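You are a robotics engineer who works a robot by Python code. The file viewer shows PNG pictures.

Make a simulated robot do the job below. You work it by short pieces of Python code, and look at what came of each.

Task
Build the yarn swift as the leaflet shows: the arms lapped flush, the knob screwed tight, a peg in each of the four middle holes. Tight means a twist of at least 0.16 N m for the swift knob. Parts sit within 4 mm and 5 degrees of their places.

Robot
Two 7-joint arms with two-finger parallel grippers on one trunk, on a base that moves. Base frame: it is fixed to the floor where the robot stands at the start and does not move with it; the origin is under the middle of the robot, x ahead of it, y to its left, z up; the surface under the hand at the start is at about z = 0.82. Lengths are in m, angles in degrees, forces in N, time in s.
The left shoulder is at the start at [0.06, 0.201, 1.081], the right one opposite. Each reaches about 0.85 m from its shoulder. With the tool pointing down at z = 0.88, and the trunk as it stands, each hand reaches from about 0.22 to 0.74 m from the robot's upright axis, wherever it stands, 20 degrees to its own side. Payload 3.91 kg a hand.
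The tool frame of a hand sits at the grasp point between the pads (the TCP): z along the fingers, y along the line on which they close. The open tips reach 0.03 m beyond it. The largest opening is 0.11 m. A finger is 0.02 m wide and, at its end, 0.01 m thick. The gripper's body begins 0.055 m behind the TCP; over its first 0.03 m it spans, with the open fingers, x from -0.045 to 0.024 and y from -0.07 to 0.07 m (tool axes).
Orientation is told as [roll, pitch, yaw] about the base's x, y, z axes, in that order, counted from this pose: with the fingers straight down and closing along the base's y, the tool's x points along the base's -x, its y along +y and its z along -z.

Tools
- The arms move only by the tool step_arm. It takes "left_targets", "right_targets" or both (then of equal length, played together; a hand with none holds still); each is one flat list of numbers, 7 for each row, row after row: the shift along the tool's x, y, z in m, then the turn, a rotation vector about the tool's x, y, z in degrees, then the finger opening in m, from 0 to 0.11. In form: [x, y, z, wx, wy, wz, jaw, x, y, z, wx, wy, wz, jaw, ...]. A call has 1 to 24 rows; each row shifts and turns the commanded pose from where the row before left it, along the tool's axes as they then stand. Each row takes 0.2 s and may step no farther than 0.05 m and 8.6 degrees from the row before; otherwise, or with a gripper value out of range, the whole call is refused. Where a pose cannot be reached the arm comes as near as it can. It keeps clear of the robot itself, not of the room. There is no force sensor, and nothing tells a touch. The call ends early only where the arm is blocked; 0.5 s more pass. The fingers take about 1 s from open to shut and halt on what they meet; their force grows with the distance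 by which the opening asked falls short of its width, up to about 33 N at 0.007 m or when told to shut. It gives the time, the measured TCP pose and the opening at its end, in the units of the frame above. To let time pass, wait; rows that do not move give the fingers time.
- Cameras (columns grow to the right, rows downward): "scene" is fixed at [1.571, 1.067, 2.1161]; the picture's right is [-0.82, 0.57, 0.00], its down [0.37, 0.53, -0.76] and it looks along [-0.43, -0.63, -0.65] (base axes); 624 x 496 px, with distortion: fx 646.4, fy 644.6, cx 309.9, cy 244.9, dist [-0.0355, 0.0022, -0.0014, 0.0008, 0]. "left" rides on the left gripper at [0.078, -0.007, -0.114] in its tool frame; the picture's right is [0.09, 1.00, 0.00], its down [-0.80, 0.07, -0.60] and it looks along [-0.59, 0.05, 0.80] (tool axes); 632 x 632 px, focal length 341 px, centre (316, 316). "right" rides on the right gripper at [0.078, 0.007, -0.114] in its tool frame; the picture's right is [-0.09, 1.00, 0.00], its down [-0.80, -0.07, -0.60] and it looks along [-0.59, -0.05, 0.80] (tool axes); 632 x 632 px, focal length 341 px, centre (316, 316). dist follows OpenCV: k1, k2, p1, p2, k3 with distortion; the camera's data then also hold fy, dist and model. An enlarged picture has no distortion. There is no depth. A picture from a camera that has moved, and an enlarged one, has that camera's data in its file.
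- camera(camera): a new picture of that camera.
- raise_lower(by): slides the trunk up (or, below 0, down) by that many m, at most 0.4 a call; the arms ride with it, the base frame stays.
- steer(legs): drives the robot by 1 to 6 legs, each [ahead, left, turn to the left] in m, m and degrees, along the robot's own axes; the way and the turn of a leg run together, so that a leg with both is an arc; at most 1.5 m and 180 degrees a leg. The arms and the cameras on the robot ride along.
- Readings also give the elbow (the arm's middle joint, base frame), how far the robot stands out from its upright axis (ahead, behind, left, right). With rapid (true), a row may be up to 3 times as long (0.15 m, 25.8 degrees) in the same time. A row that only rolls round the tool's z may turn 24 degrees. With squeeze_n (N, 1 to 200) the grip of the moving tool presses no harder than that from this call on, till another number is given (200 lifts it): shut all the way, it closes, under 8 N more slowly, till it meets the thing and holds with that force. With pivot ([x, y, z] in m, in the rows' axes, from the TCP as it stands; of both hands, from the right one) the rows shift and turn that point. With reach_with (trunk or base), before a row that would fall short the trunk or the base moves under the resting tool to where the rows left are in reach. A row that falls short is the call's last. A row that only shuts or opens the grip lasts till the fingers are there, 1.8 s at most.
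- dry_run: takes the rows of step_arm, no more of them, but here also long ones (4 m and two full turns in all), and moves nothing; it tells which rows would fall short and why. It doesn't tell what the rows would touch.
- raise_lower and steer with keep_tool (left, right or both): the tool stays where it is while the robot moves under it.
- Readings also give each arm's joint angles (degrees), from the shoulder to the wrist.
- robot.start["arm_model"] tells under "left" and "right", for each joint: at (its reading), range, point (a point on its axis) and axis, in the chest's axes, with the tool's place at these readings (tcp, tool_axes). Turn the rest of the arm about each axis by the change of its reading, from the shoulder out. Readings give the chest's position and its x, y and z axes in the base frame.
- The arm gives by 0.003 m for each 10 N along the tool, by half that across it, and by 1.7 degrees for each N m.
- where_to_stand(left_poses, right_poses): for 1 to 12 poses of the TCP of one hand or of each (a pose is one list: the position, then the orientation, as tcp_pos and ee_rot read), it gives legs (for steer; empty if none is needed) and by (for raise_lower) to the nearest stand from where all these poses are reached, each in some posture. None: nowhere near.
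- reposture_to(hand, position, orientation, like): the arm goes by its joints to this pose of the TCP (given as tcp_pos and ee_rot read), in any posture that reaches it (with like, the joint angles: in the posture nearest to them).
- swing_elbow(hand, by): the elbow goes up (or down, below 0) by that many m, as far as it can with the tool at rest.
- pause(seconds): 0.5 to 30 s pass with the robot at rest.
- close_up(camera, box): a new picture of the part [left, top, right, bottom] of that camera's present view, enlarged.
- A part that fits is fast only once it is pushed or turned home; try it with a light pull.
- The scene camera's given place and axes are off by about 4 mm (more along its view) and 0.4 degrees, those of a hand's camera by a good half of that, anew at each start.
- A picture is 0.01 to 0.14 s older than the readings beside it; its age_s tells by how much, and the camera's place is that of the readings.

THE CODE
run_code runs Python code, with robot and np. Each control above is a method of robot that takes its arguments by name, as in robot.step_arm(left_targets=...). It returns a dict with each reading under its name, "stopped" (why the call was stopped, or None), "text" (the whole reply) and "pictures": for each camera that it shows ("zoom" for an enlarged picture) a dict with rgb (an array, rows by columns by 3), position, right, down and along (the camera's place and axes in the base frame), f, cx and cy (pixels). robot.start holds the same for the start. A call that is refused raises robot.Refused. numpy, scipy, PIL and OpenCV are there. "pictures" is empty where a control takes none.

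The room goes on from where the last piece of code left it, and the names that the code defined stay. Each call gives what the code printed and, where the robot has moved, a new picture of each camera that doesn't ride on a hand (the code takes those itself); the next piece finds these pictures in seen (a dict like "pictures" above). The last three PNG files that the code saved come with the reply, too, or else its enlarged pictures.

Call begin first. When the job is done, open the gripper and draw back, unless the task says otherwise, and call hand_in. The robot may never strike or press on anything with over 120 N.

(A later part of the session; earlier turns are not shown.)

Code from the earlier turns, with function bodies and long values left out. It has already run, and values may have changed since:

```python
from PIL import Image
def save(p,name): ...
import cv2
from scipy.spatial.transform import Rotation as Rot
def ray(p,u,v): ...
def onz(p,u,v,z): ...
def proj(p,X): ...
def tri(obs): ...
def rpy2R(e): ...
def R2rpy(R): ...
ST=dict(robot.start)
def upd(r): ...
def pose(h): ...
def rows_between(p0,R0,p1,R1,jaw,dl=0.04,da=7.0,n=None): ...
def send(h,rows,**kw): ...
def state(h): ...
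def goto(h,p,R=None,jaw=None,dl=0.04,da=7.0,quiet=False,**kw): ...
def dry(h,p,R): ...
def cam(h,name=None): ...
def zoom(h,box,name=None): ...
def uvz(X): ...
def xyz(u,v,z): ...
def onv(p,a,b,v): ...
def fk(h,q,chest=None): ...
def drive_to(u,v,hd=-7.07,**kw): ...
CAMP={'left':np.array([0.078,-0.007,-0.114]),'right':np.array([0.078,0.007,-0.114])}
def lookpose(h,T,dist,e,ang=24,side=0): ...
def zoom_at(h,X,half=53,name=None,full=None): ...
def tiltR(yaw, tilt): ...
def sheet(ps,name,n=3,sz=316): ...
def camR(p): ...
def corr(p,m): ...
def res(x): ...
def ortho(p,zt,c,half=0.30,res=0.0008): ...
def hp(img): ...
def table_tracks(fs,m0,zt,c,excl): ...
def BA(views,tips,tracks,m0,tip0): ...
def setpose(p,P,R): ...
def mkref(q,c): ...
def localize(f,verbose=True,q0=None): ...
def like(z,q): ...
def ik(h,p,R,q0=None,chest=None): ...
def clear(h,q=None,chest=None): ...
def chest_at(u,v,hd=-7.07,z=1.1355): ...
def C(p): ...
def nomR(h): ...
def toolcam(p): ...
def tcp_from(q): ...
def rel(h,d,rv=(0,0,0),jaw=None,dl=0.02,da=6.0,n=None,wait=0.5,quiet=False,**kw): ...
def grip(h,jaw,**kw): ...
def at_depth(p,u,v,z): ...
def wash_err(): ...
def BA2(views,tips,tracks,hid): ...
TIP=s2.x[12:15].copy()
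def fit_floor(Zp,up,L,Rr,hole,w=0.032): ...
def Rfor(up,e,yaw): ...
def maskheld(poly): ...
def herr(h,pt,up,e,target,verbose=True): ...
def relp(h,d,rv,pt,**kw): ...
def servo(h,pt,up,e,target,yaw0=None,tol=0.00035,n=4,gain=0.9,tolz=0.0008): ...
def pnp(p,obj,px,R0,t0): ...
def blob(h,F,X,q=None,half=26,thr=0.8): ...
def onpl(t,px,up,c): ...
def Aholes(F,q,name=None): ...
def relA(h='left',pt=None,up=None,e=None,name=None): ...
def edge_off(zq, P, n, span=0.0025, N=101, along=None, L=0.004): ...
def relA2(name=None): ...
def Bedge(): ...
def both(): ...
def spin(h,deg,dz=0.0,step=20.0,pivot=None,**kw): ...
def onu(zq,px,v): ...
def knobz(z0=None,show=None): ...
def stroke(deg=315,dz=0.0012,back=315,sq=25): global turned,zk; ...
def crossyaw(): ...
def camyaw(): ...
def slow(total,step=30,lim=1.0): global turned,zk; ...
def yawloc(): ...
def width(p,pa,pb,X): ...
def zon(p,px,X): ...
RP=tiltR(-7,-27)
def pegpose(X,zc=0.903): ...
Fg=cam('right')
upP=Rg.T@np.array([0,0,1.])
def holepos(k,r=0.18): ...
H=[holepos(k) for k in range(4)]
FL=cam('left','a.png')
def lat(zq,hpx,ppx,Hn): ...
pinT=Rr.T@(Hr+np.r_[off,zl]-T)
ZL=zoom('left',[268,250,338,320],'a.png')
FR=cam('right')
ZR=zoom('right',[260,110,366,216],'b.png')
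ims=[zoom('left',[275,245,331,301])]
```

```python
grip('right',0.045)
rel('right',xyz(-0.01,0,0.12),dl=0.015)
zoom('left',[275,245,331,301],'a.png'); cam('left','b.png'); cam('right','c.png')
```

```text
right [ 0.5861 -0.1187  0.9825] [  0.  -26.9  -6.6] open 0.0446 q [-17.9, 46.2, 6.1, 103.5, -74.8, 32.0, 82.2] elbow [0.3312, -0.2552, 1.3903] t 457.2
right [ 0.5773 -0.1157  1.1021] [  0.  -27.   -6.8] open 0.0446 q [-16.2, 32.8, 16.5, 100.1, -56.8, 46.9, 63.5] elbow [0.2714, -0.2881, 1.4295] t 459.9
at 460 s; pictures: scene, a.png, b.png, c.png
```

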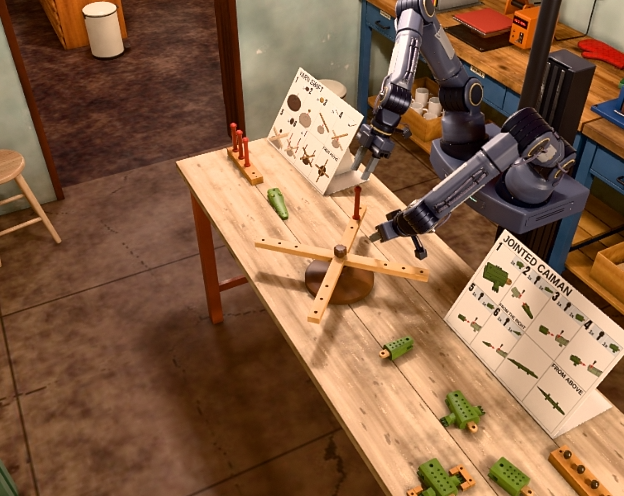

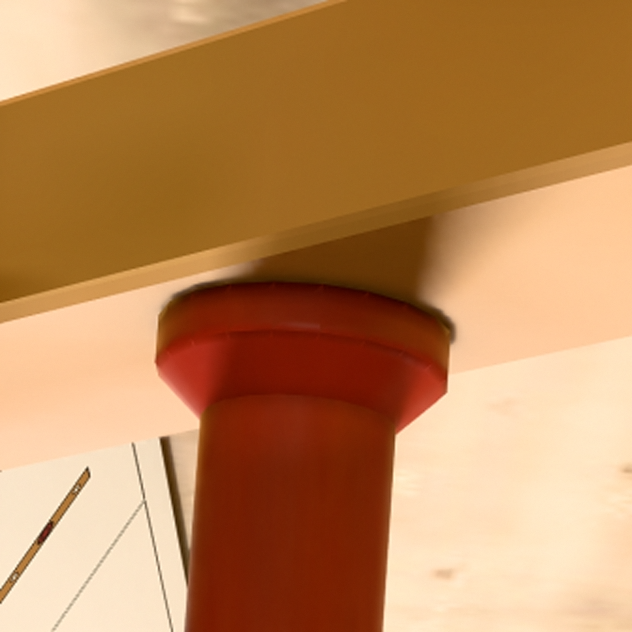

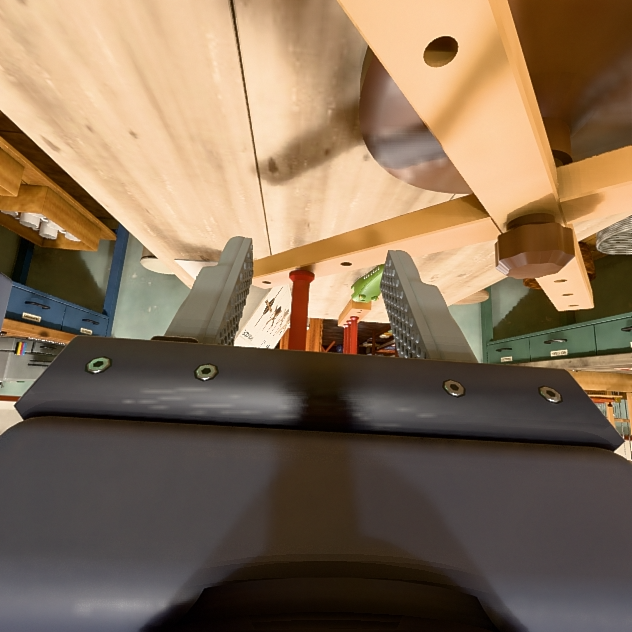

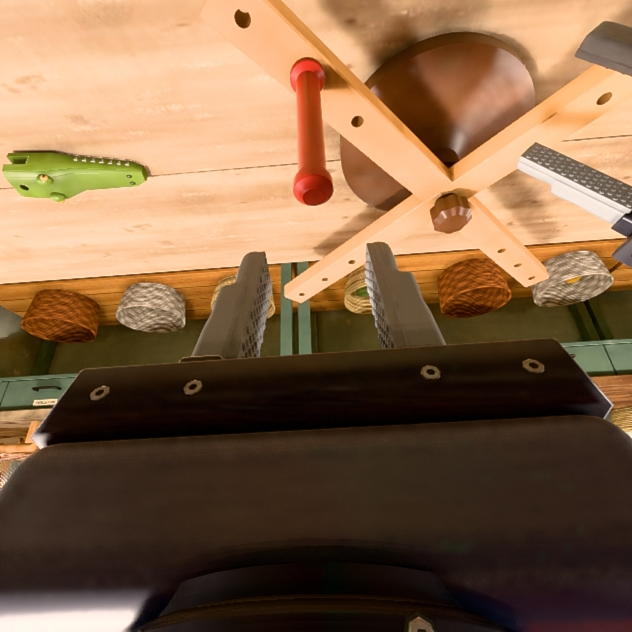

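```python
def park_left():
    p,R=pose('left'); goto('left',[p[0],p[1],max(p[2],1.13)],R,dl=0.03,quiet=True); goto('left',xyz(ST_u()+0.43,ST_v()+0.22,1.24),tiltR(-40,-10),quiet=True)
def ST_u(): x,y,h=ST['robot x, y, heading']; return uvz(np.array([x,y,0]))[0]
def ST_v(): x,y,h=ST['robot x, y, heading']; return uvz(np.array([x,y,0]))[1]
def redmask(z):
    a=np.asarray(z['rgb']).astype(np.float32); return ((a[...,1]<0.40*a[...,0])&(a[...,0]>40)).astype(np.uint8)
def collar(X,name=None):
    F=cam('right'); z=zoom_at('right',np.r_[X[:2],0.8478],half=53,full=F); zq=C(z); c=proj(zq,np.r_[X[:2],0.8478])
    m=cv2.morphologyEx(redmask(z),cv2.MORPH_OPEN,np.ones((5,5),np.uint8)); n,lab=cv2.connectedComponents(m); mm=lab==lab[int(c[1])+40,int(c[0])]
    w=mm.sum(1); rows=np.where(w>=w.max()-3)[0]; r=int(rows.mean()); cols=np.where(mm[r])[0]; px=np.array([(cols[0]+cols[-1]+1)/2,r+0.5])
    cb=onz(zq,*px,0.8478); dia=np.linalg.norm(onz(zq,cols[0],r,0.8478)-onz(zq,cols[-1]+1,r,0.8478))
    im=np.asarray(z['rgb']).astype(np.uint8).copy(); cv2.circle(im,(int(px[0]),int(px[1])),4,(0,255,255),-1)
    if name: Image.fromarray(im).save(name)
    return cb,dia,F
def to_rack(v,rv):
    goto('right',xyz(ST_u()+0.60,ST_v()-0.22,1.23),RP,jaw=0.045,dl=0.03,quiet=True)
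    park_left(); drive_to(0.12,rv,-7.07)
    X=xyz(0.7405,v,0.85); G=pegpose(X)
    qq,e=ik('right',G,RP); print('grasp q',qq.round(0),round(e,2),clear('right',qq))
    goto('right',G+[0,0,0.25],RP,dl=0.03,quiet=True); goto('right',G+[0,0,0.11],RP,dl=0.02,quiet=True)
    upd(robot.pause(seconds=0.5)); cb,dia,F=collar(X); T,R=tcp_from(C(F)); print('high',uvz(cb),dia)
    d=pegpose(cb)+[0,0,0.045]-T
    assert np.linalg.norm(d[:2])<0.012 and abs(dia-0.0245)<0.002
    rel('right',d,rv=np.degrees(Rot.from_matrix(RP@R.T).as_rotvec()),dl=0.012); print(clear('right'))
    cb,dia,F=collar(cb,'b.png'); save(F,'a.png'); T,R=tcp_from(C(F)); d=pegpose(cb)-T; print('low',uvz(cb),dia,uvz(d)); return d
d=to_rack(-0.5625,-0.35)
```

```text
robot [ 0.1178 -0.3477  0.    ] -7.7
grasp q [  0.  54.  -5.  88. -54.  16.  42.] 0.01 [0.191 0.175 0.218]
high [ 0.7436 -0.5637  0.8478] 0.025709114691274088
right [ 0.6653 -0.6492  0.9533] [ -0.1 -27.1  -7. ] open 0.0446 q [4.1, 49.0, 4.5, 88.2, -57.7, 24.0, 42.5] elbow [0.3484, -0.6939, 1.347] t 476.1
[0.204 0.191 0.225]
low [ 0.7441 -0.5644  0.8478] 0.02541637827747364 [ 0.0019 -0.0009 -0.045 ]
at 476 s; pictures: scene, b.png, a.png
```

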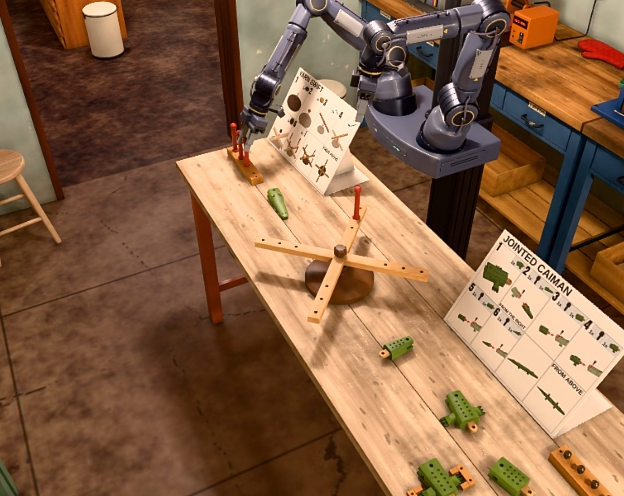

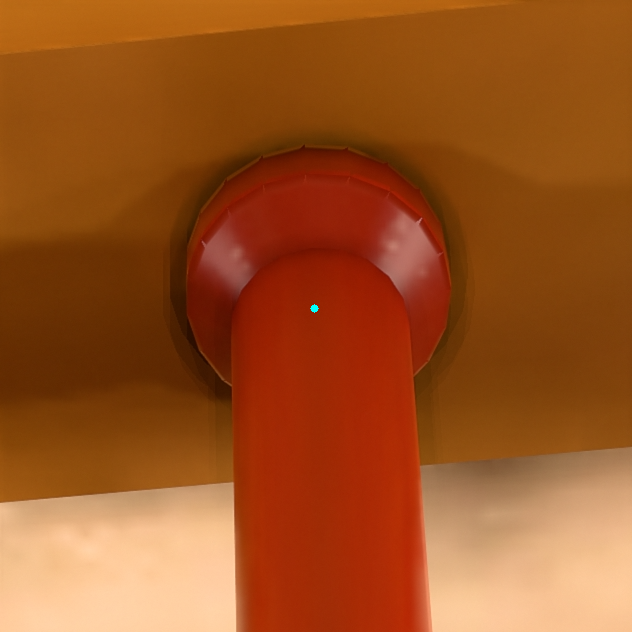

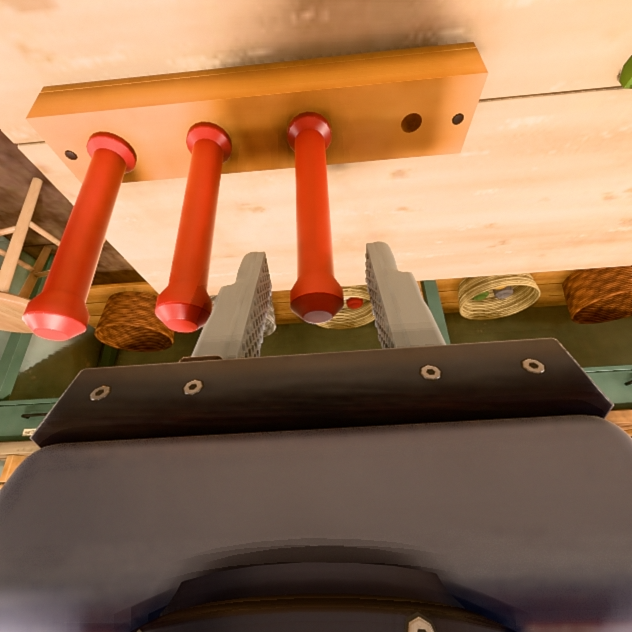

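```python
def take_peg(d):
    global upP,Fg
    rel('right',d,dl=0.012); print(clear('right'))
    grip('right',0.0,squeeze_n=30); Fg=cam('right'); Tg,Rg=tcp_from(C(Fg)); upP=Rg.T@np.array([0,0,1.]); za=zoom('right',[260,110,366,216])
    rel('right',[0,0,0.035],dl=0.004); zb=zoom('right',[260,110,366,216])
    assert 0.012<ST['right_opening']<0.017
    rel('right',xyz(-0.02,0.02,0.27),dl=0.02,wait=0); return za,zb
za,zb=take_peg(np.array([0,0,-0.0445])); sheet([za,zb],'a.png',n=2,sz=474)
r=drive_to(0.145,0.22,-7.07); state('right'); state('left')
qq,e=ik('right',pegpose(H[2],0.9205+0.058+0.035),RP); print(qq.round(0),e,clear('right',qq))
qq,e=ik('right',pegpose(H[2],1.14),RP); print(qq.round(0),e,clear('right',qq))
for yw in (-97,-85,-75):
    p,R=lookpose('left',H[2],0.32,tiltR(yw,-42),30,0); qq,e=ik('left',p,R,[20,50,0,70,20,70,-110]); print(yw,uvz(p),uvz(p+R@CAMP['left']),qq.round(0),round(e,2),clear('left',qq))
```

```text
right [ 0.6638 -0.6493  0.9086] [ -0.1 -27.1  -7. ] open 0.0446 q [2.9, 54.4, -0.1, 87.4, -62.1, 18.4, 48.2] elbow [0.372, -0.6845, 1.3251] t 477.7
[0.189 0.173 0.219]
right [ 0.6644 -0.6495  0.9083] [ -0.1 -27.   -7. ] open 0.0149 q [3.1, 54.5, 0.2, 87.1, -61.9, 18.7, 47.9] elbow [0.3716, -0.6856, 1.3237] t 479.1
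right [ 0.6652 -0.6492  0.9422] [ -0.1 -27.   -7. ] open 0.0146 q [4.1, 50.3, 4.0, 87.7, -58.6, 23.2, 43.5] elbow [0.3534, -0.6973, 1.3387] t 481.7
right [ 0.6468 -0.6265  1.2141] [ -0.1 -27.   -7. ] open 0.0146 q [1.6, 28.2, 21.6, 75.8, -40.7, 60.4, 25.7] elbow [0.252, -0.6965, 1.4244] t 485.0
robot [0.1394 0.215  0.    ] -7.1
right [ 0.7396 -0.0663  1.2128] [ -0.2 -26.9  -6.4] open 0.0146 q [1.6, 28.2, 21.6, 75.8, -40.7, 60.4, 25.7] elbow [0.3473, -0.1377, 1.4238] t 488.3
left [0.6191 0.3632 1.2393] [  0.2 -10.1 -39.6] open 0.0595 q [-18.1, 5.9, -8.2, 92.1, -15.5, 76.3, -21.3] elbow [0.2964, 0.4881, 1.4638] t 488.3
[-15.  69.  13.  48. -50.  52.  41.] 0.002412110004851488 [0.35  0.357 0.401]
[-19.  64.  16.  36. -46.  68.  32.] 0.005514492877325963 [0.356 0.383 0.452]
-97 [0.8622 0.3814 0.9869] [0.855  0.5156 1.0194] [  9.  86.   1.   3.  21.  91. -98.] 12.3 [0.067 0.149 0.444]
-85 [0.8266 0.3791 0.9869] [0.7917 0.5089 1.0194] [  9.  67.   1.  43.  23.  67. -97.] 0.0 [0.127 0.201 0.4  ]
-75 [0.7979 0.3716 0.9869] [0.741  0.4933 1.0194] [  9.  57.   1.  64.  27.  50. -95.] 0.0 [0.154 0.229 0.349]
at 488 s; pictures: scene, a.png
```

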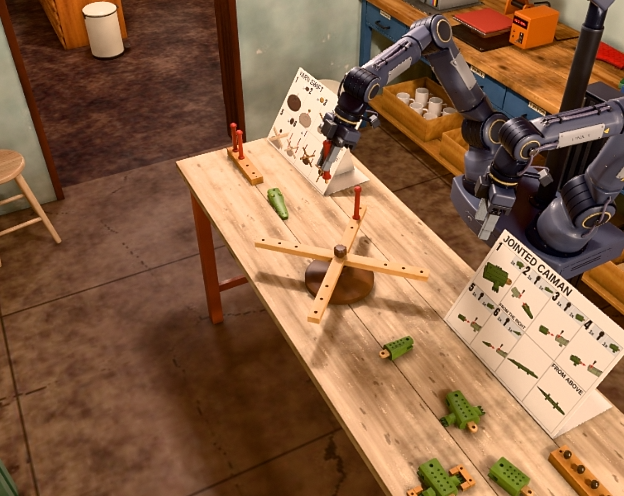

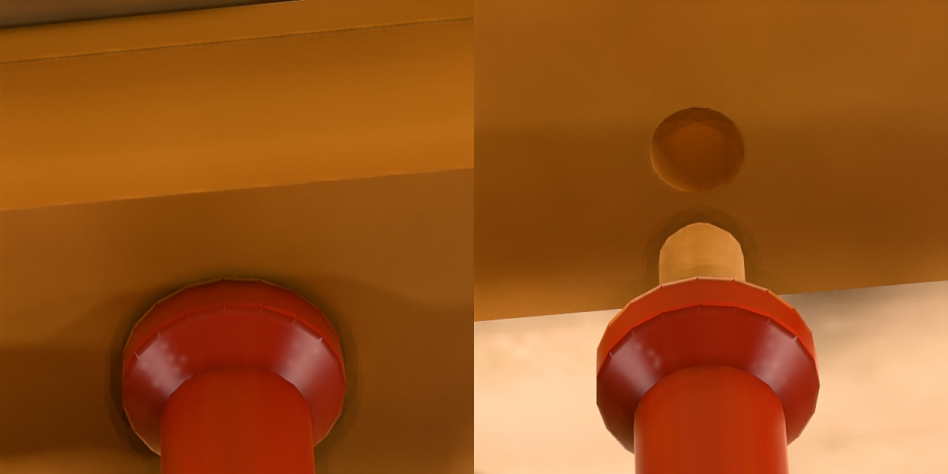

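```python
def viewer(Hn,yw,tl=-42,dist=0.32):
    p,R=lookpose('left',Hn,dist,tiltR(yw,tl),30,0); t=dry('left',p+[0,0,0.16],R); print(t)
    assert t.startswith('every')
    goto('left',p+[0,0,0.16],R,dl=0.03,quiet=True); goto('left',p,R,dl=0.02); upd(robot.pause(seconds=0.5)); print(clear('left'))
def look2(Hn):
    global FL,ZL,FR,ZR
    FL=cam('left'); ZL=zoom_at('left',Hn+[0,0,0.018],half=40,name='a.png',full=FL)
    FR=cam('right'); ZR=zoom('right',[260,110,366,216],'b.png')
goto('right',pegpose(H[2],1.15),RP,dl=0.025); goto('right',pegpose(H[2],0.9205+0.058+0.033),RP,dl=0.015)
viewer(H[2],-78); look2(H[2])
```

```text
right [0.8723 0.1043 1.1575] [ -0.3 -27.1  -7.1] open 0.0146 q [-20.0, 63.7, 16.5, 33.8, -46.3, 70.1, 31.7] elbow [0.4889, -0.0055, 1.319] t 490.7
right [0.8707 0.1067 1.0186] [ -0.3 -27.1  -7.1] open 0.0146 q [-15.1, 68.8, 13.9, 48.6, -51.8, 52.4, 42.1] elbow [0.5072, -0.0176, 1.2933] t 493.3
every row is in reach
left [0.8479 0.2782 0.9867] [  0.2 -41.9 -78.2] open 0.0595 q [13.6, 59.3, 9.6, 59.0, 16.8, 53.4, -92.1] elbow [0.5461, 0.4728, 1.2879] t 498.1
[0.145 0.218 0.364]
at 499 s; pictures: scene, a.png, b.png
```

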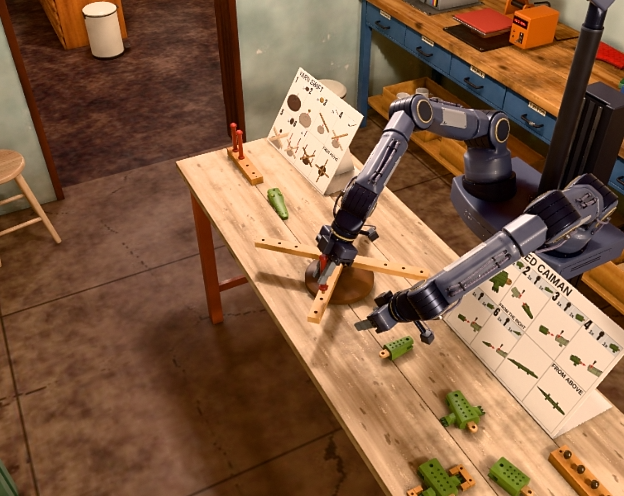

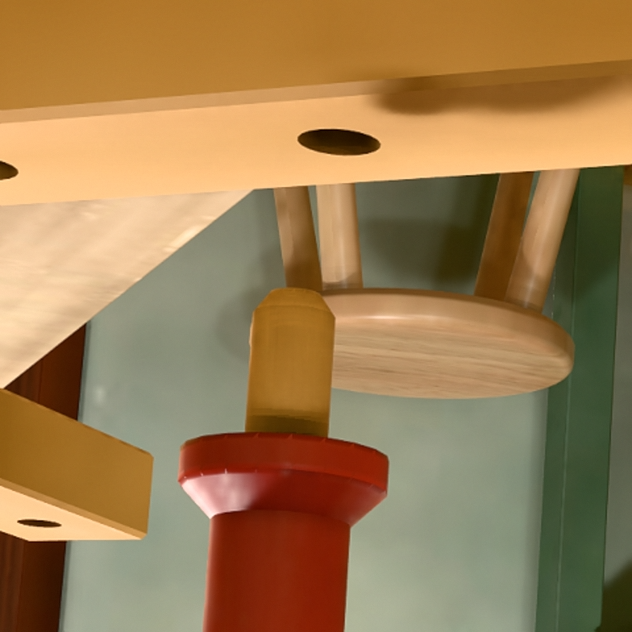

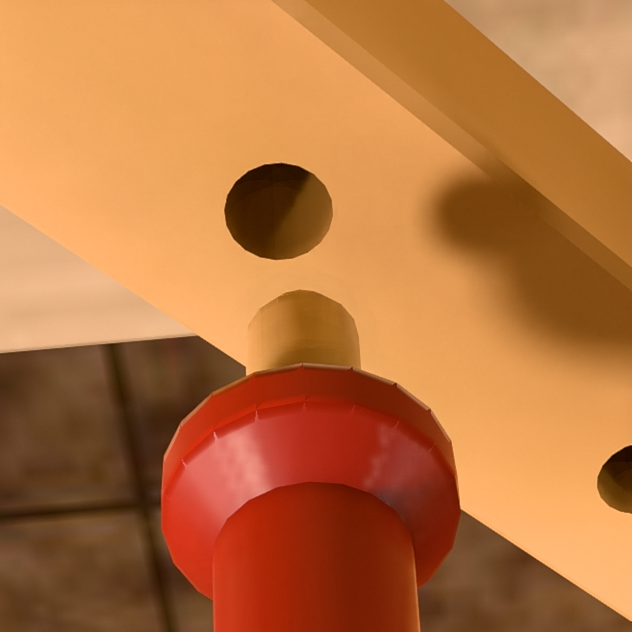

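```python
def pegcorr(Hn,hl,tl,cl,hr,pr,above=0.003,move=True):
    global pinT
    sl,ol,zl,Hl=lat(C(ZL),hl,tl,Hn); _,ol2,zl2,_=lat(C(ZL),hl,cl,Hn); sr,or_,zr,Hr=lat(C(ZR),hr,pr,Hn)
    off=np.linalg.solve([sl[:2],sr[:2]],[ol,or_]); lean=np.degrees((ol2-ol)/(zl2-zl))
    print('off uv mm',uvz(np.r_[off,0])[:2]*1000,'tip height %.4f collar %.4f lean %.2f'%(zl,zl2,lean),'hole r from axis',np.linalg.norm((Hr-TIP)[:2]).round(4))
    T,Rr=tcp_from(C(FR)); pinT=Rr.T@(Hr+np.r_[off,zl]-T); tilt=np.degrees(np.cross(Rr@upP,[0,0,1.])); print('tiltfix',tilt)
    if move: relp('right',np.r_[-off,-(zl-above)],tilt*(np.linalg.norm(tilt)>0.25),pinT,dl=0.004)
pegcorr(H[2],(339,141.5),(294.5,297),(284,462),(278.5,211),(303,338)); look2(H[2])
```

```text
off uv mm [-4.7825  1.9978] tip height 0.0193 collar 0.0389 lean 0.55 hole r from axis 0.1785
tiltfix [ 0.0247  0.1987 -0.    ]
at 500 s; pictures: scene, a.png, b.png
```

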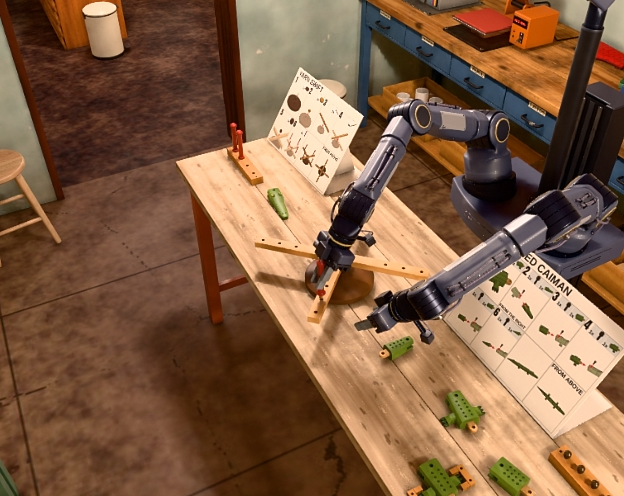

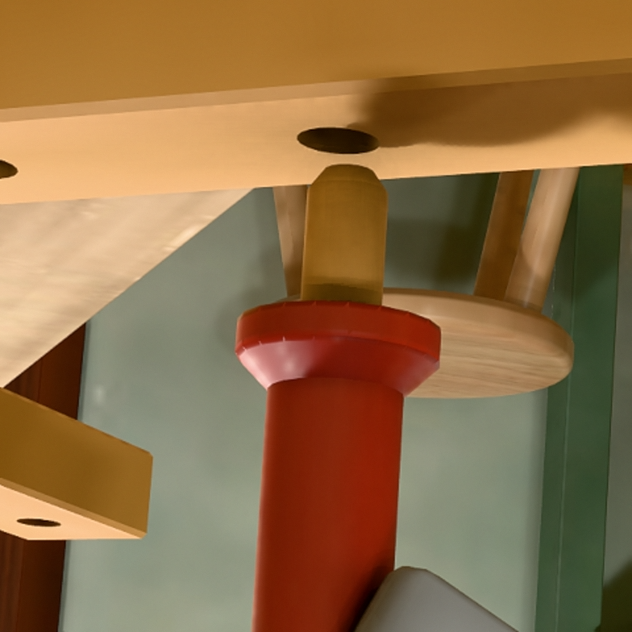

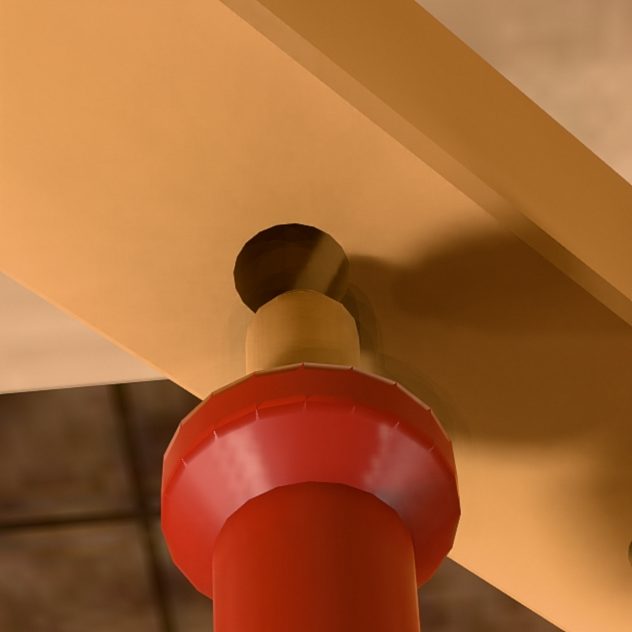

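```python
pegcorr(H[2],(338,140),(348,173),(339,330),(291.5,274),(303,338),above=0.0005); look2(H[2])
```

```text
off uv mm [1.3052 0.6533] tip height 0.0040 collar 0.0230 lean 0.69 hole r from axis 0.179
tiltfix [ 0.1309  0.2011 -0.    ]
at 502 s; pictures: scene, a.png, b.png
```

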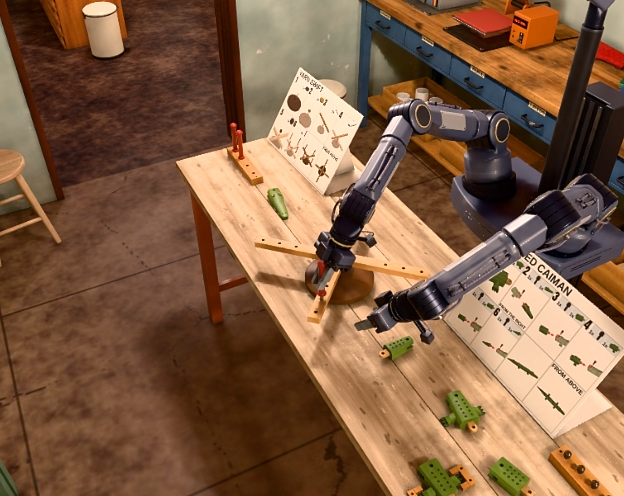

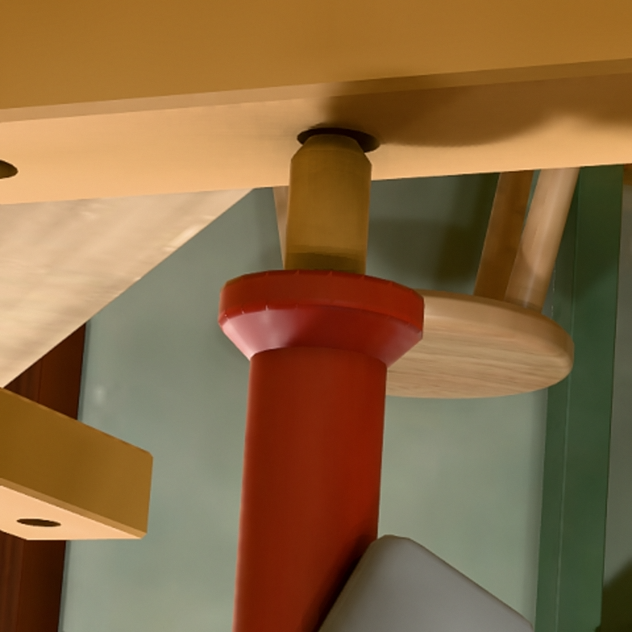

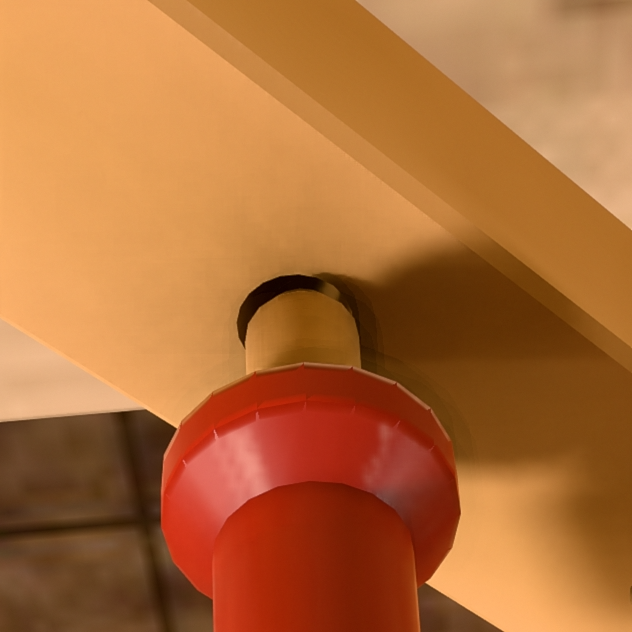

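```python
def seatpic(Hn): return zoom_at('left',Hn+[0,0,0.008],half=32,full=FL)
ims=[]
rel('right',xyz(0.0004,-0.0004,-0.004),dl=0.001,quiet=True); ims.append(seatpic(H[2]))
for i in range(2):
    rel('right',[0,0,-0.005],dl=0.00125,quiet=True); ims.append(seatpic(H[2]))
sheet(ims,'a.png',n=3,sz=474)
```

```text
at 507 s; pictures: scene, a.png
```

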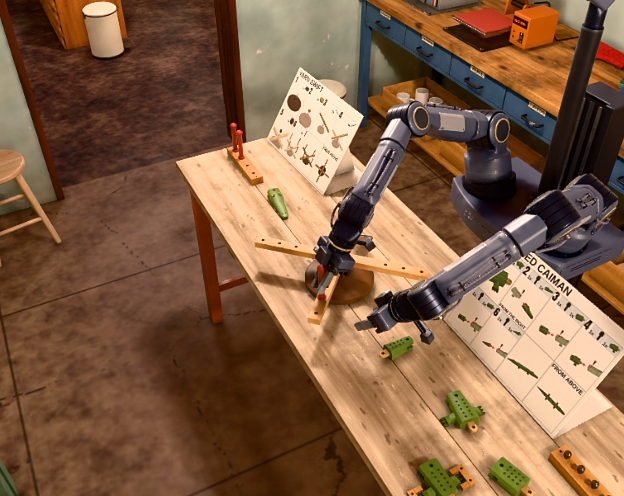

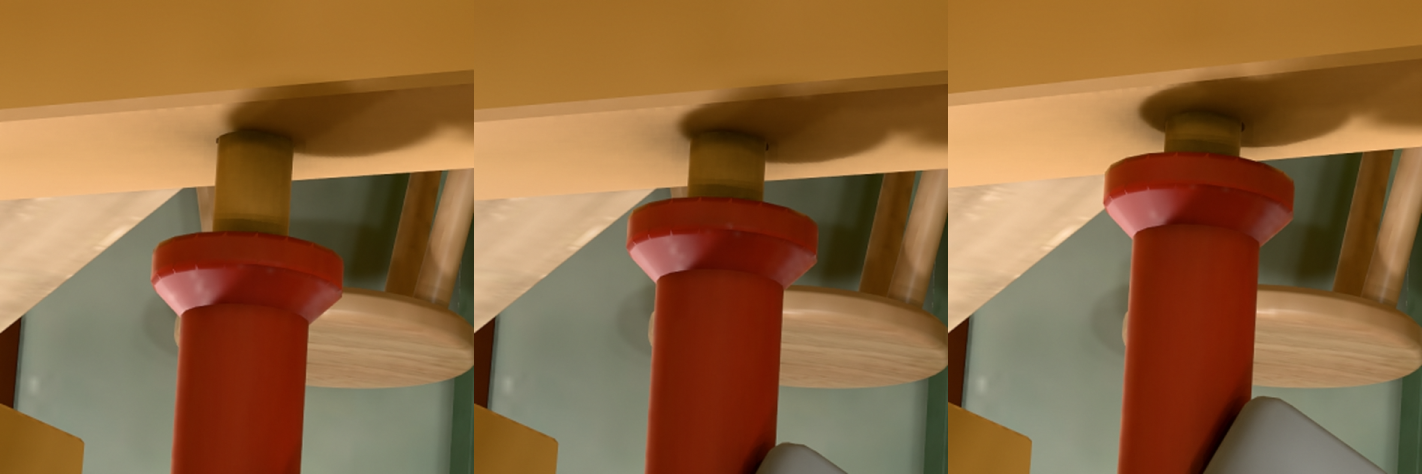

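```python
ims=[]
for i in range(3):
    rel('right',[0,0,-0.003],dl=0.001,quiet=True); ims.append(seatpic(H[2]))
sheet(ims,'a.png',n=3,sz=474)
```

```text
at 512 s; pictures: scene, a.png
```

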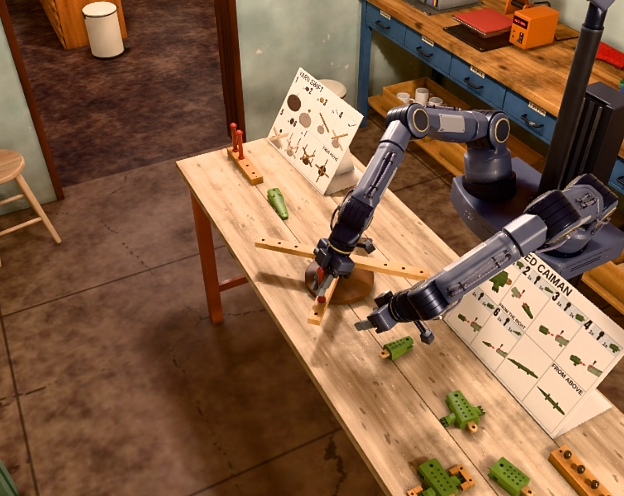

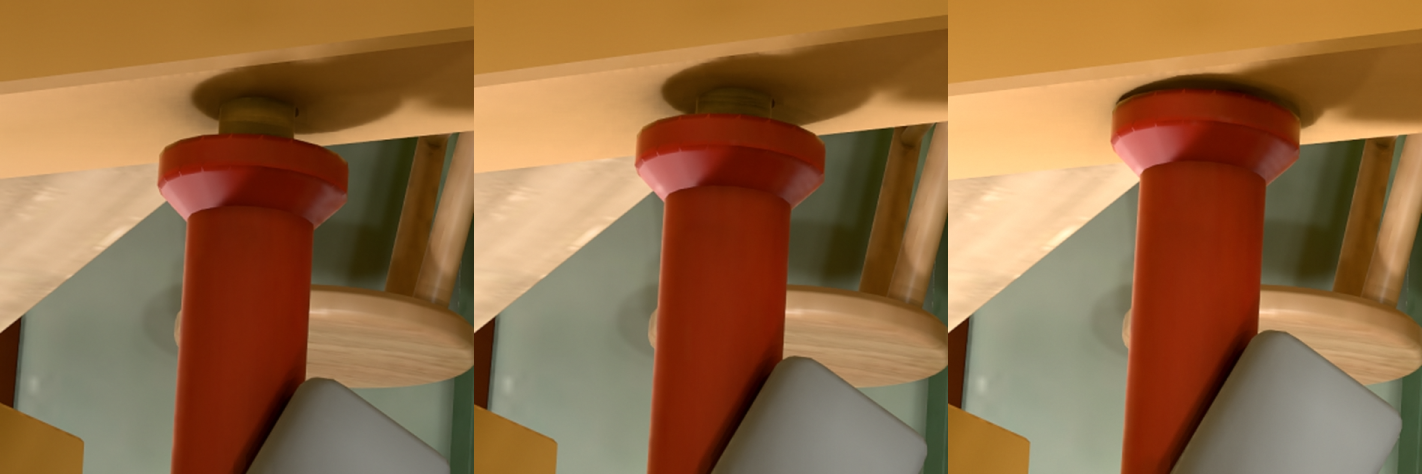

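```python
ims=[]
rel('right',[0,0,-0.0017],dl=0.001,quiet=True); ims.append(seatpic(H[2]))
rel('right',[0,0,0.0045],dl=0.001,quiet=True); ims.append(seatpic(H[2]))
grip('right',0.045); rel('right',xyz(-0.01,0,0.13),dl=0.015); ims.append(seatpic(H[2]))
sheet(ims,'a.png',n=3,sz=474); cam('left','b.png')
```

```text
right [0.8751 0.1027 0.9789] [  0.2 -26.7  -6.7] open 0.0446 q [-13.8, 72.4, 12.8, 47.9, -51.8, 48.9, 42.0] elbow [0.5179, -0.0141, 1.2679] t 516.2
right [0.8652 0.1038 1.1082] [  0.2 -26.7  -6.7] open 0.0446 q [-16.9, 62.4, 17.1, 45.0, -48.8, 62.2, 36.9] elbow [0.4871, -0.0186, 1.3229] t 519.7
at 520 s; pictures: scene, a.png, b.png
```

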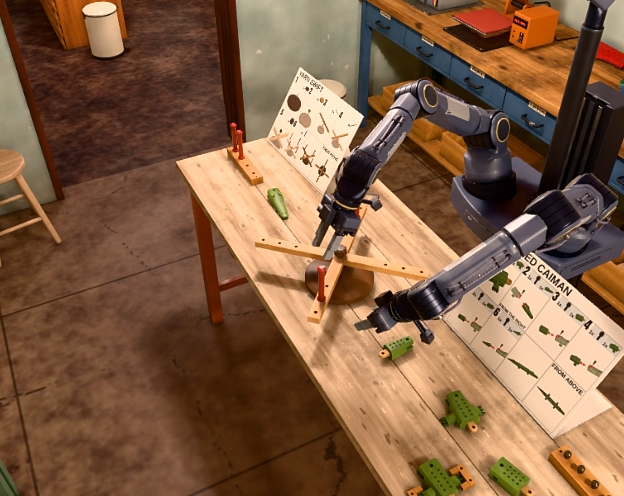

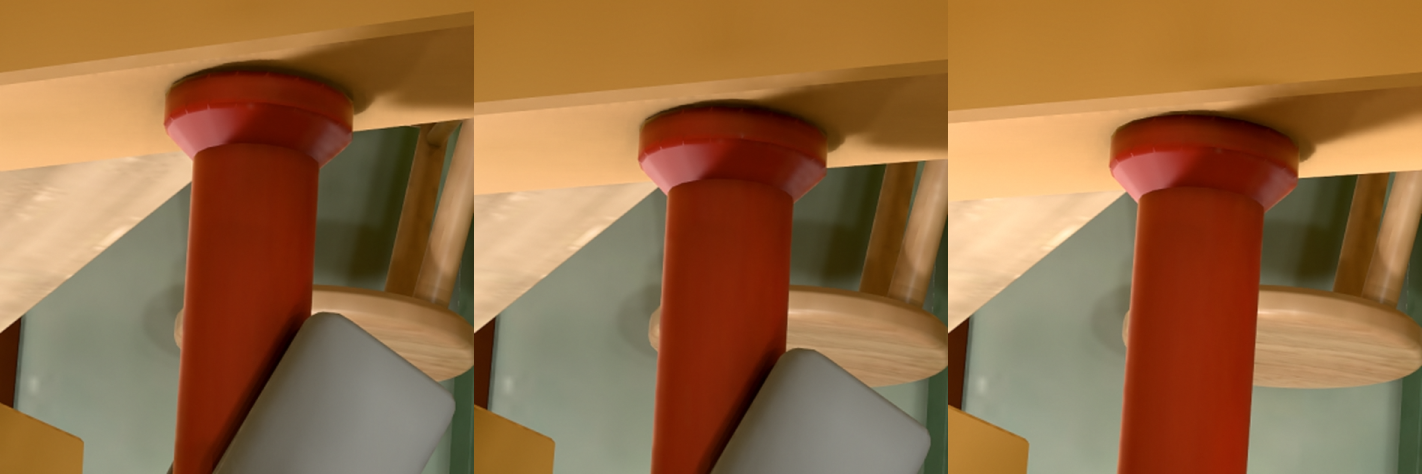

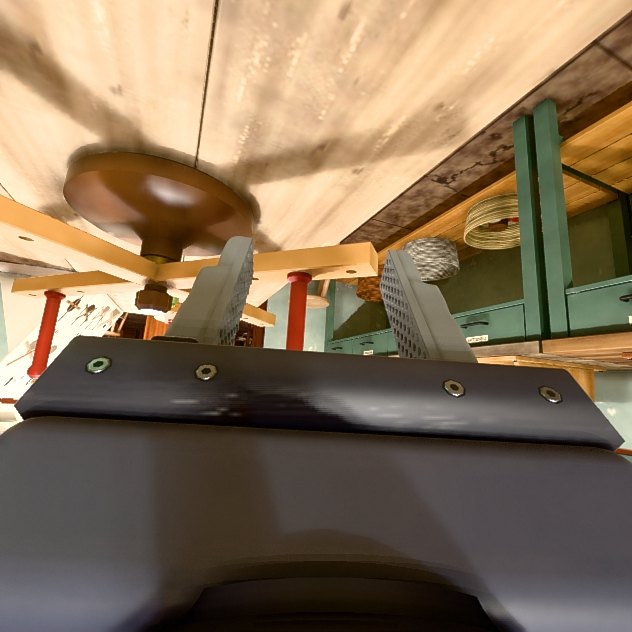

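```python
def collar(X,name=None):
    F=cam('right'); z=zoom_at('right',np.r_[X[:2],0.8478],half=53,full=F); zq=C(z); c=proj(zq,np.r_[X[:2],0.8478])
    m=cv2.morphologyEx(redmask(z),cv2.MORPH_OPEN,np.ones((5,5),np.uint8)); n,lab=cv2.connectedComponents(m); mm=lab==lab[int(c[1])+60,int(c[0])]
    top=np.where(mm.any(1))[0][0]; cols=np.where(mm[top+6])[0]; near=onz(zq,cols.mean(),top,0.8465)
    n_=near-zq['position']; n_[2]=0; n_/=np.linalg.norm(n_); cb=near+0.0118*n_
    r=int(proj(zq,cb+[0,0,0.028])[1]); r=min(r,625); cs=np.where(mm[r])[0]; o,d=ray(zq,(cs[0]+cs[-1]+1)/2,r+0.5); Xs=o+d*((cb-o)@n_)/(d@n_); cb=np.r_[Xs[:2],0.8478]
    dia=(mm.sum(1).max())/zq['f']*((cb-zq['position'])@zq['along'])
    im=np.asarray(z['rgb']).astype(np.uint8).copy(); cv2.circle(im,tuple(int(t) for t in proj(zq,cb)),4,(0,255,255),-1)
    if name: Image.fromarray(im).save(name)
    return cb,dia,F
d=to_rack(-0.618,-0.37)
```

```text
robot [ 0.1252 -0.3723  0.    ] -6.7
grasp q [  5.  52.  -4.  89. -51.  14.  36.] 0.01 [0.19  0.174 0.217]
high [ 0.7404 -0.618   0.8478] 0.02609757866920338
right [ 0.6553 -0.7044  0.9539] [ -0.4 -26.7  -7.1] open 0.0446 q [8.1, 46.2, 3.5, 90.0, -53.6, 22.2, 36.0] elbow [0.336, -0.7305, 1.3513] t 536.1
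[0.205 0.19  0.222]
low [ 0.7411 -0.6182  0.8478] 0.02643452605104967 [-0.      0.0007 -0.0441]
at 536 s; pictures: scene, b.png, a.png
```

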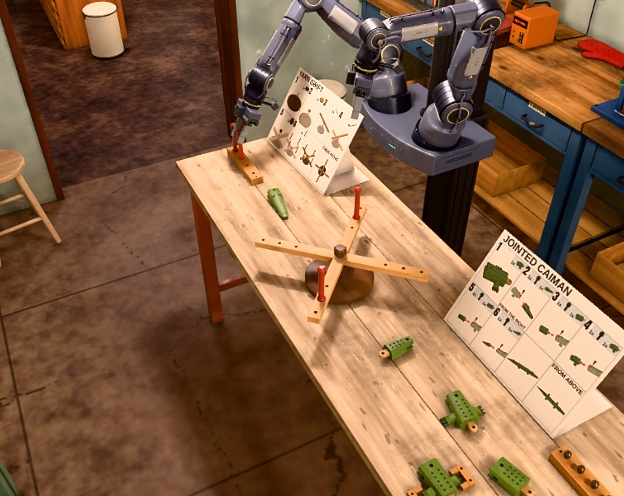

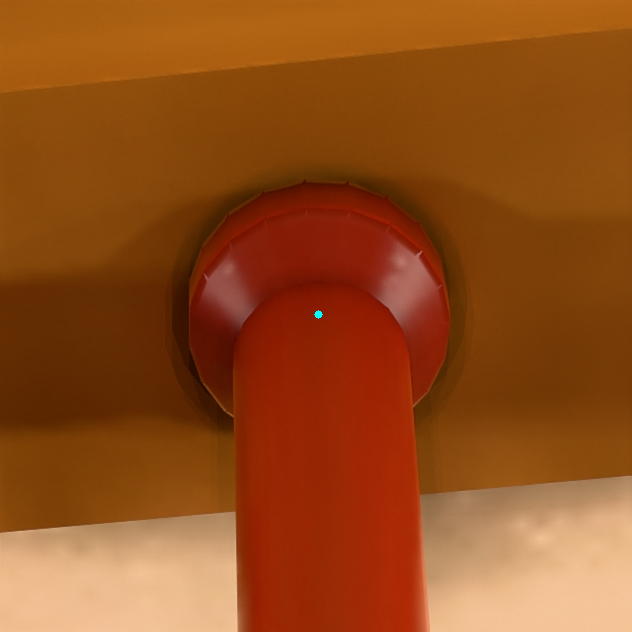

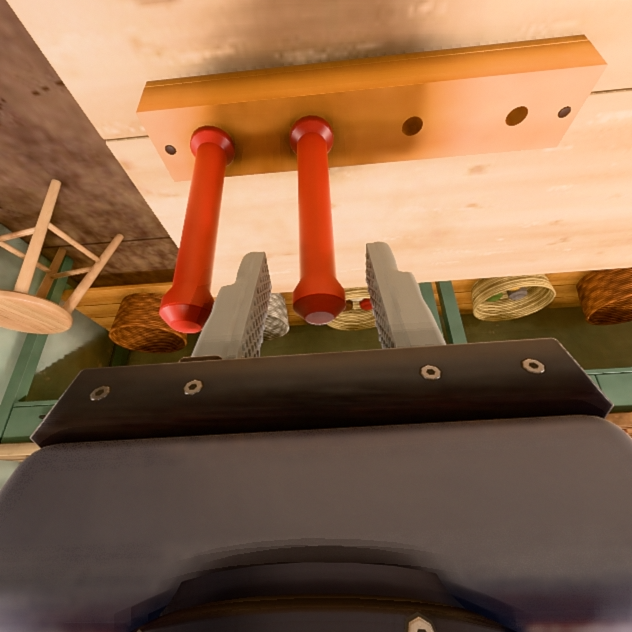

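```python
za,zb=take_peg(d); sheet([za,zb],'c.png',n=2,sz=474)
r=drive_to(0.14,0.0,-7.07)
qq,e=ik('right',pegpose(H[1],0.9205+0.058+0.0),RP); print(qq.round(0),round(e,2),clear('right',qq))
p,R=lookpose('left',H[1],0.45,tiltR(-70,-35),30,0); qq2,e2=ik('left',p,R); print(uvz(p),uvz(p+R@CAMP['left']),qq2.round(0),round(e2,2),clear('left',qq2))
assert e<1 and e2<1 and clear('right',qq).min()>0.12 and clear('left',qq2).min()>0.12
goto('right',pegpose(H[1],1.15),RP,dl=0.025); goto('right',pegpose(H[1],0.9205+0.058+0.033),RP,dl=0.015)
viewer(H[1],-70,-35,0.45)
def look2(Hn,half=40):
    global FL,ZL,FR,ZR
    FL=cam('left'); ZL=zoom_at('left',Hn+[0,0,0.018],half=half,name='a.png',full=FL)
    FR=cam('right'); ZR=zoom('right',[260,110,366,216],'b.png')
look2(H[1],30)
```

```text
right [ 0.6548 -0.7016  0.9089] [ -0.4 -26.7  -7.1] open 0.0446 q [6.7, 51.8, -1.1, 89.3, -58.7, 16.4, 42.3] elbow [0.3636, -0.7203, 1.334] t 537.8
[0.19  0.173 0.215]
right [ 0.655  -0.7019  0.9083] [ -0.5 -26.8  -6.7] open 0.0147 q [6.6, 51.8, -1.2, 89.4, -58.9, 16.2, 42.2] elbow [0.3623, -0.7229, 1.3341] t 539.2
right [ 0.6571 -0.702   0.9449] [ -0.4 -26.8  -6.7] open 0.0147 q [8.1, 47.4, 3.3, 89.8, -55.5, 21.4, 37.6] elbow [0.3446, -0.7306, 1.3501] t 541.8
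right [ 0.6378 -0.6805  1.2167] [ -0.4 -26.8  -6.8] open 0.0147 q [5.0, 24.6, 19.3, 77.7, -36.9, 59.1, 20.1] elbow [0.2412, -0.7249, 1.4291] t 545.2
robot [0.1344 0.0036 0.    ] -7.3
[-11.  68.   9.  54. -48.  45.  39.] 0.0 [0.191 0.256 0.441]
[0.7351 0.208  1.062 ] [0.6701 0.3199 1.1107] [ 18.  39.  16.  80.   4.  48. -75.] 0.0 [0.209 0.257 0.317]
right [ 0.8416 -0.1478  1.1567] [ -0.4 -26.9  -7. ] open 0.0147 q [-16.0, 59.0, 14.7, 40.3, -43.8, 66.7, 29.1] elbow [0.4529, -0.243, 1.3379] t 551.0
right [ 0.8417 -0.1492  1.0188] [  0.2 -27.3  -7.1] open 0.0147 q [-11.6, 64.5, 11.6, 53.8, -48.7, 48.6, 38.5] elbow [0.4706, -0.2502, 1.3032] t 553.5
every row is in reach
left [0.7582 0.1131 1.0625] [  0.1 -35.1 -70.1] open 0.0595 q [9.6, 38.0, 2.0, 80.2, 16.6, 48.9, -83.3] elbow [0.4444, 0.2797, 1.3845] t 557.7
[0.216 0.266 0.317]
at 558 s; pictures: scene, c.png, a.png, b.png
```

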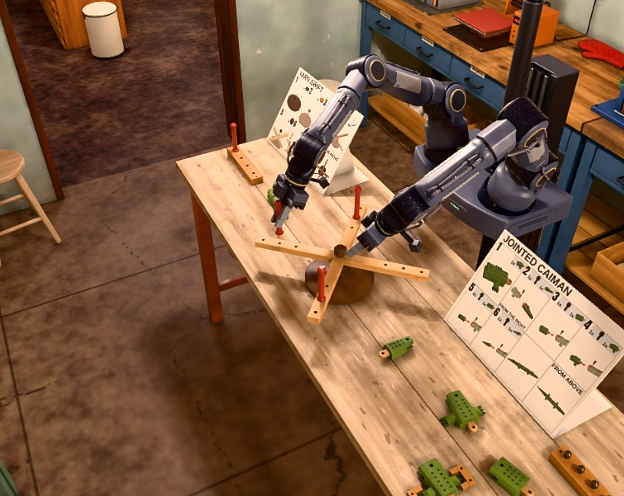

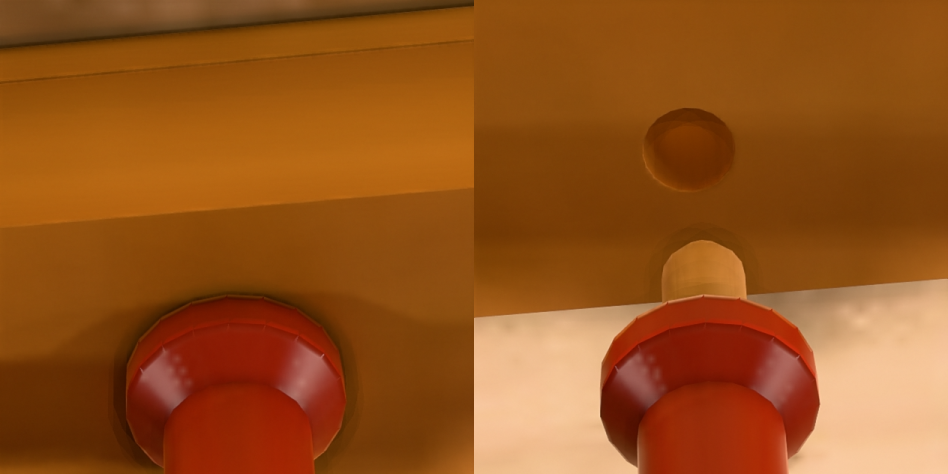

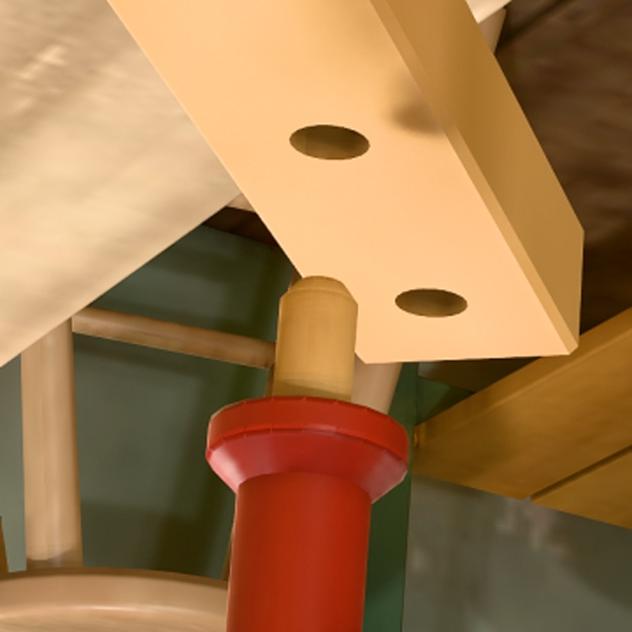

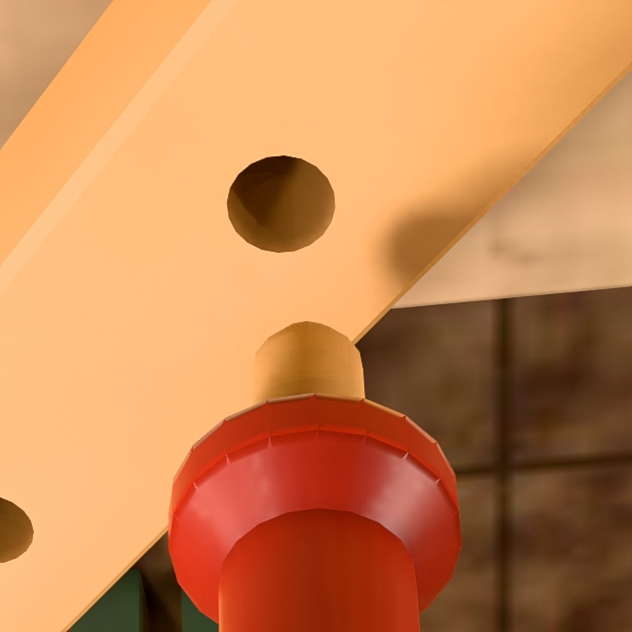

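```python
pegcorr(H[1],(329.5,142),(319,288),(308.5,437),(281,204),(309,368)); look2(H[1],30)
```

```text
off uv mm [-0.8835  1.7577] tip height 0.0193 collar 0.0385 lean 0.11 hole r from axis 0.1821
tiltfix [-0.5495  0.4978  0.    ]
at 560 s; pictures: scene, a.png, b.png
```

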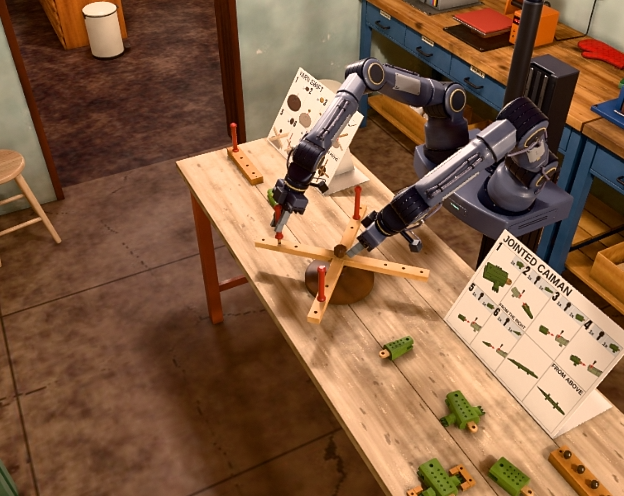

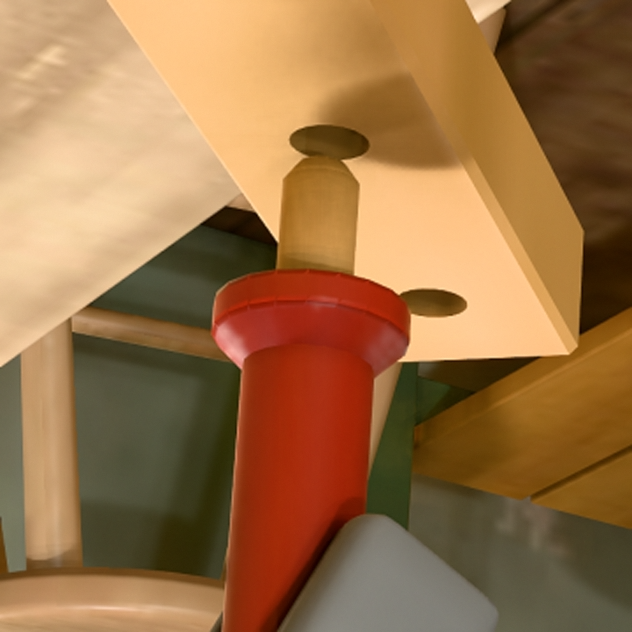

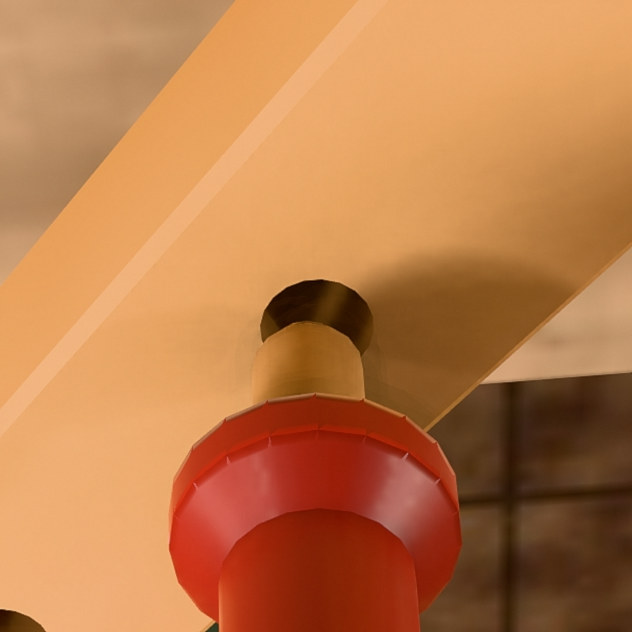

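```python
upP[1]=0; upP/=np.linalg.norm(upP)
pegcorr(H[1],(329.5,142),(322,166),(312.5,312),(317,328),(309,368),above=0.0005); look2(H[1],30)
```

```text
off uv mm [-0.3575 -0.835 ] tip height 0.0033 collar 0.0225 lean 0.42 hole r from axis 0.1803
tiltfix [ 0.3569 -0.0136  0.    ]
at 561 s; pictures: scene, a.png, b.png
```

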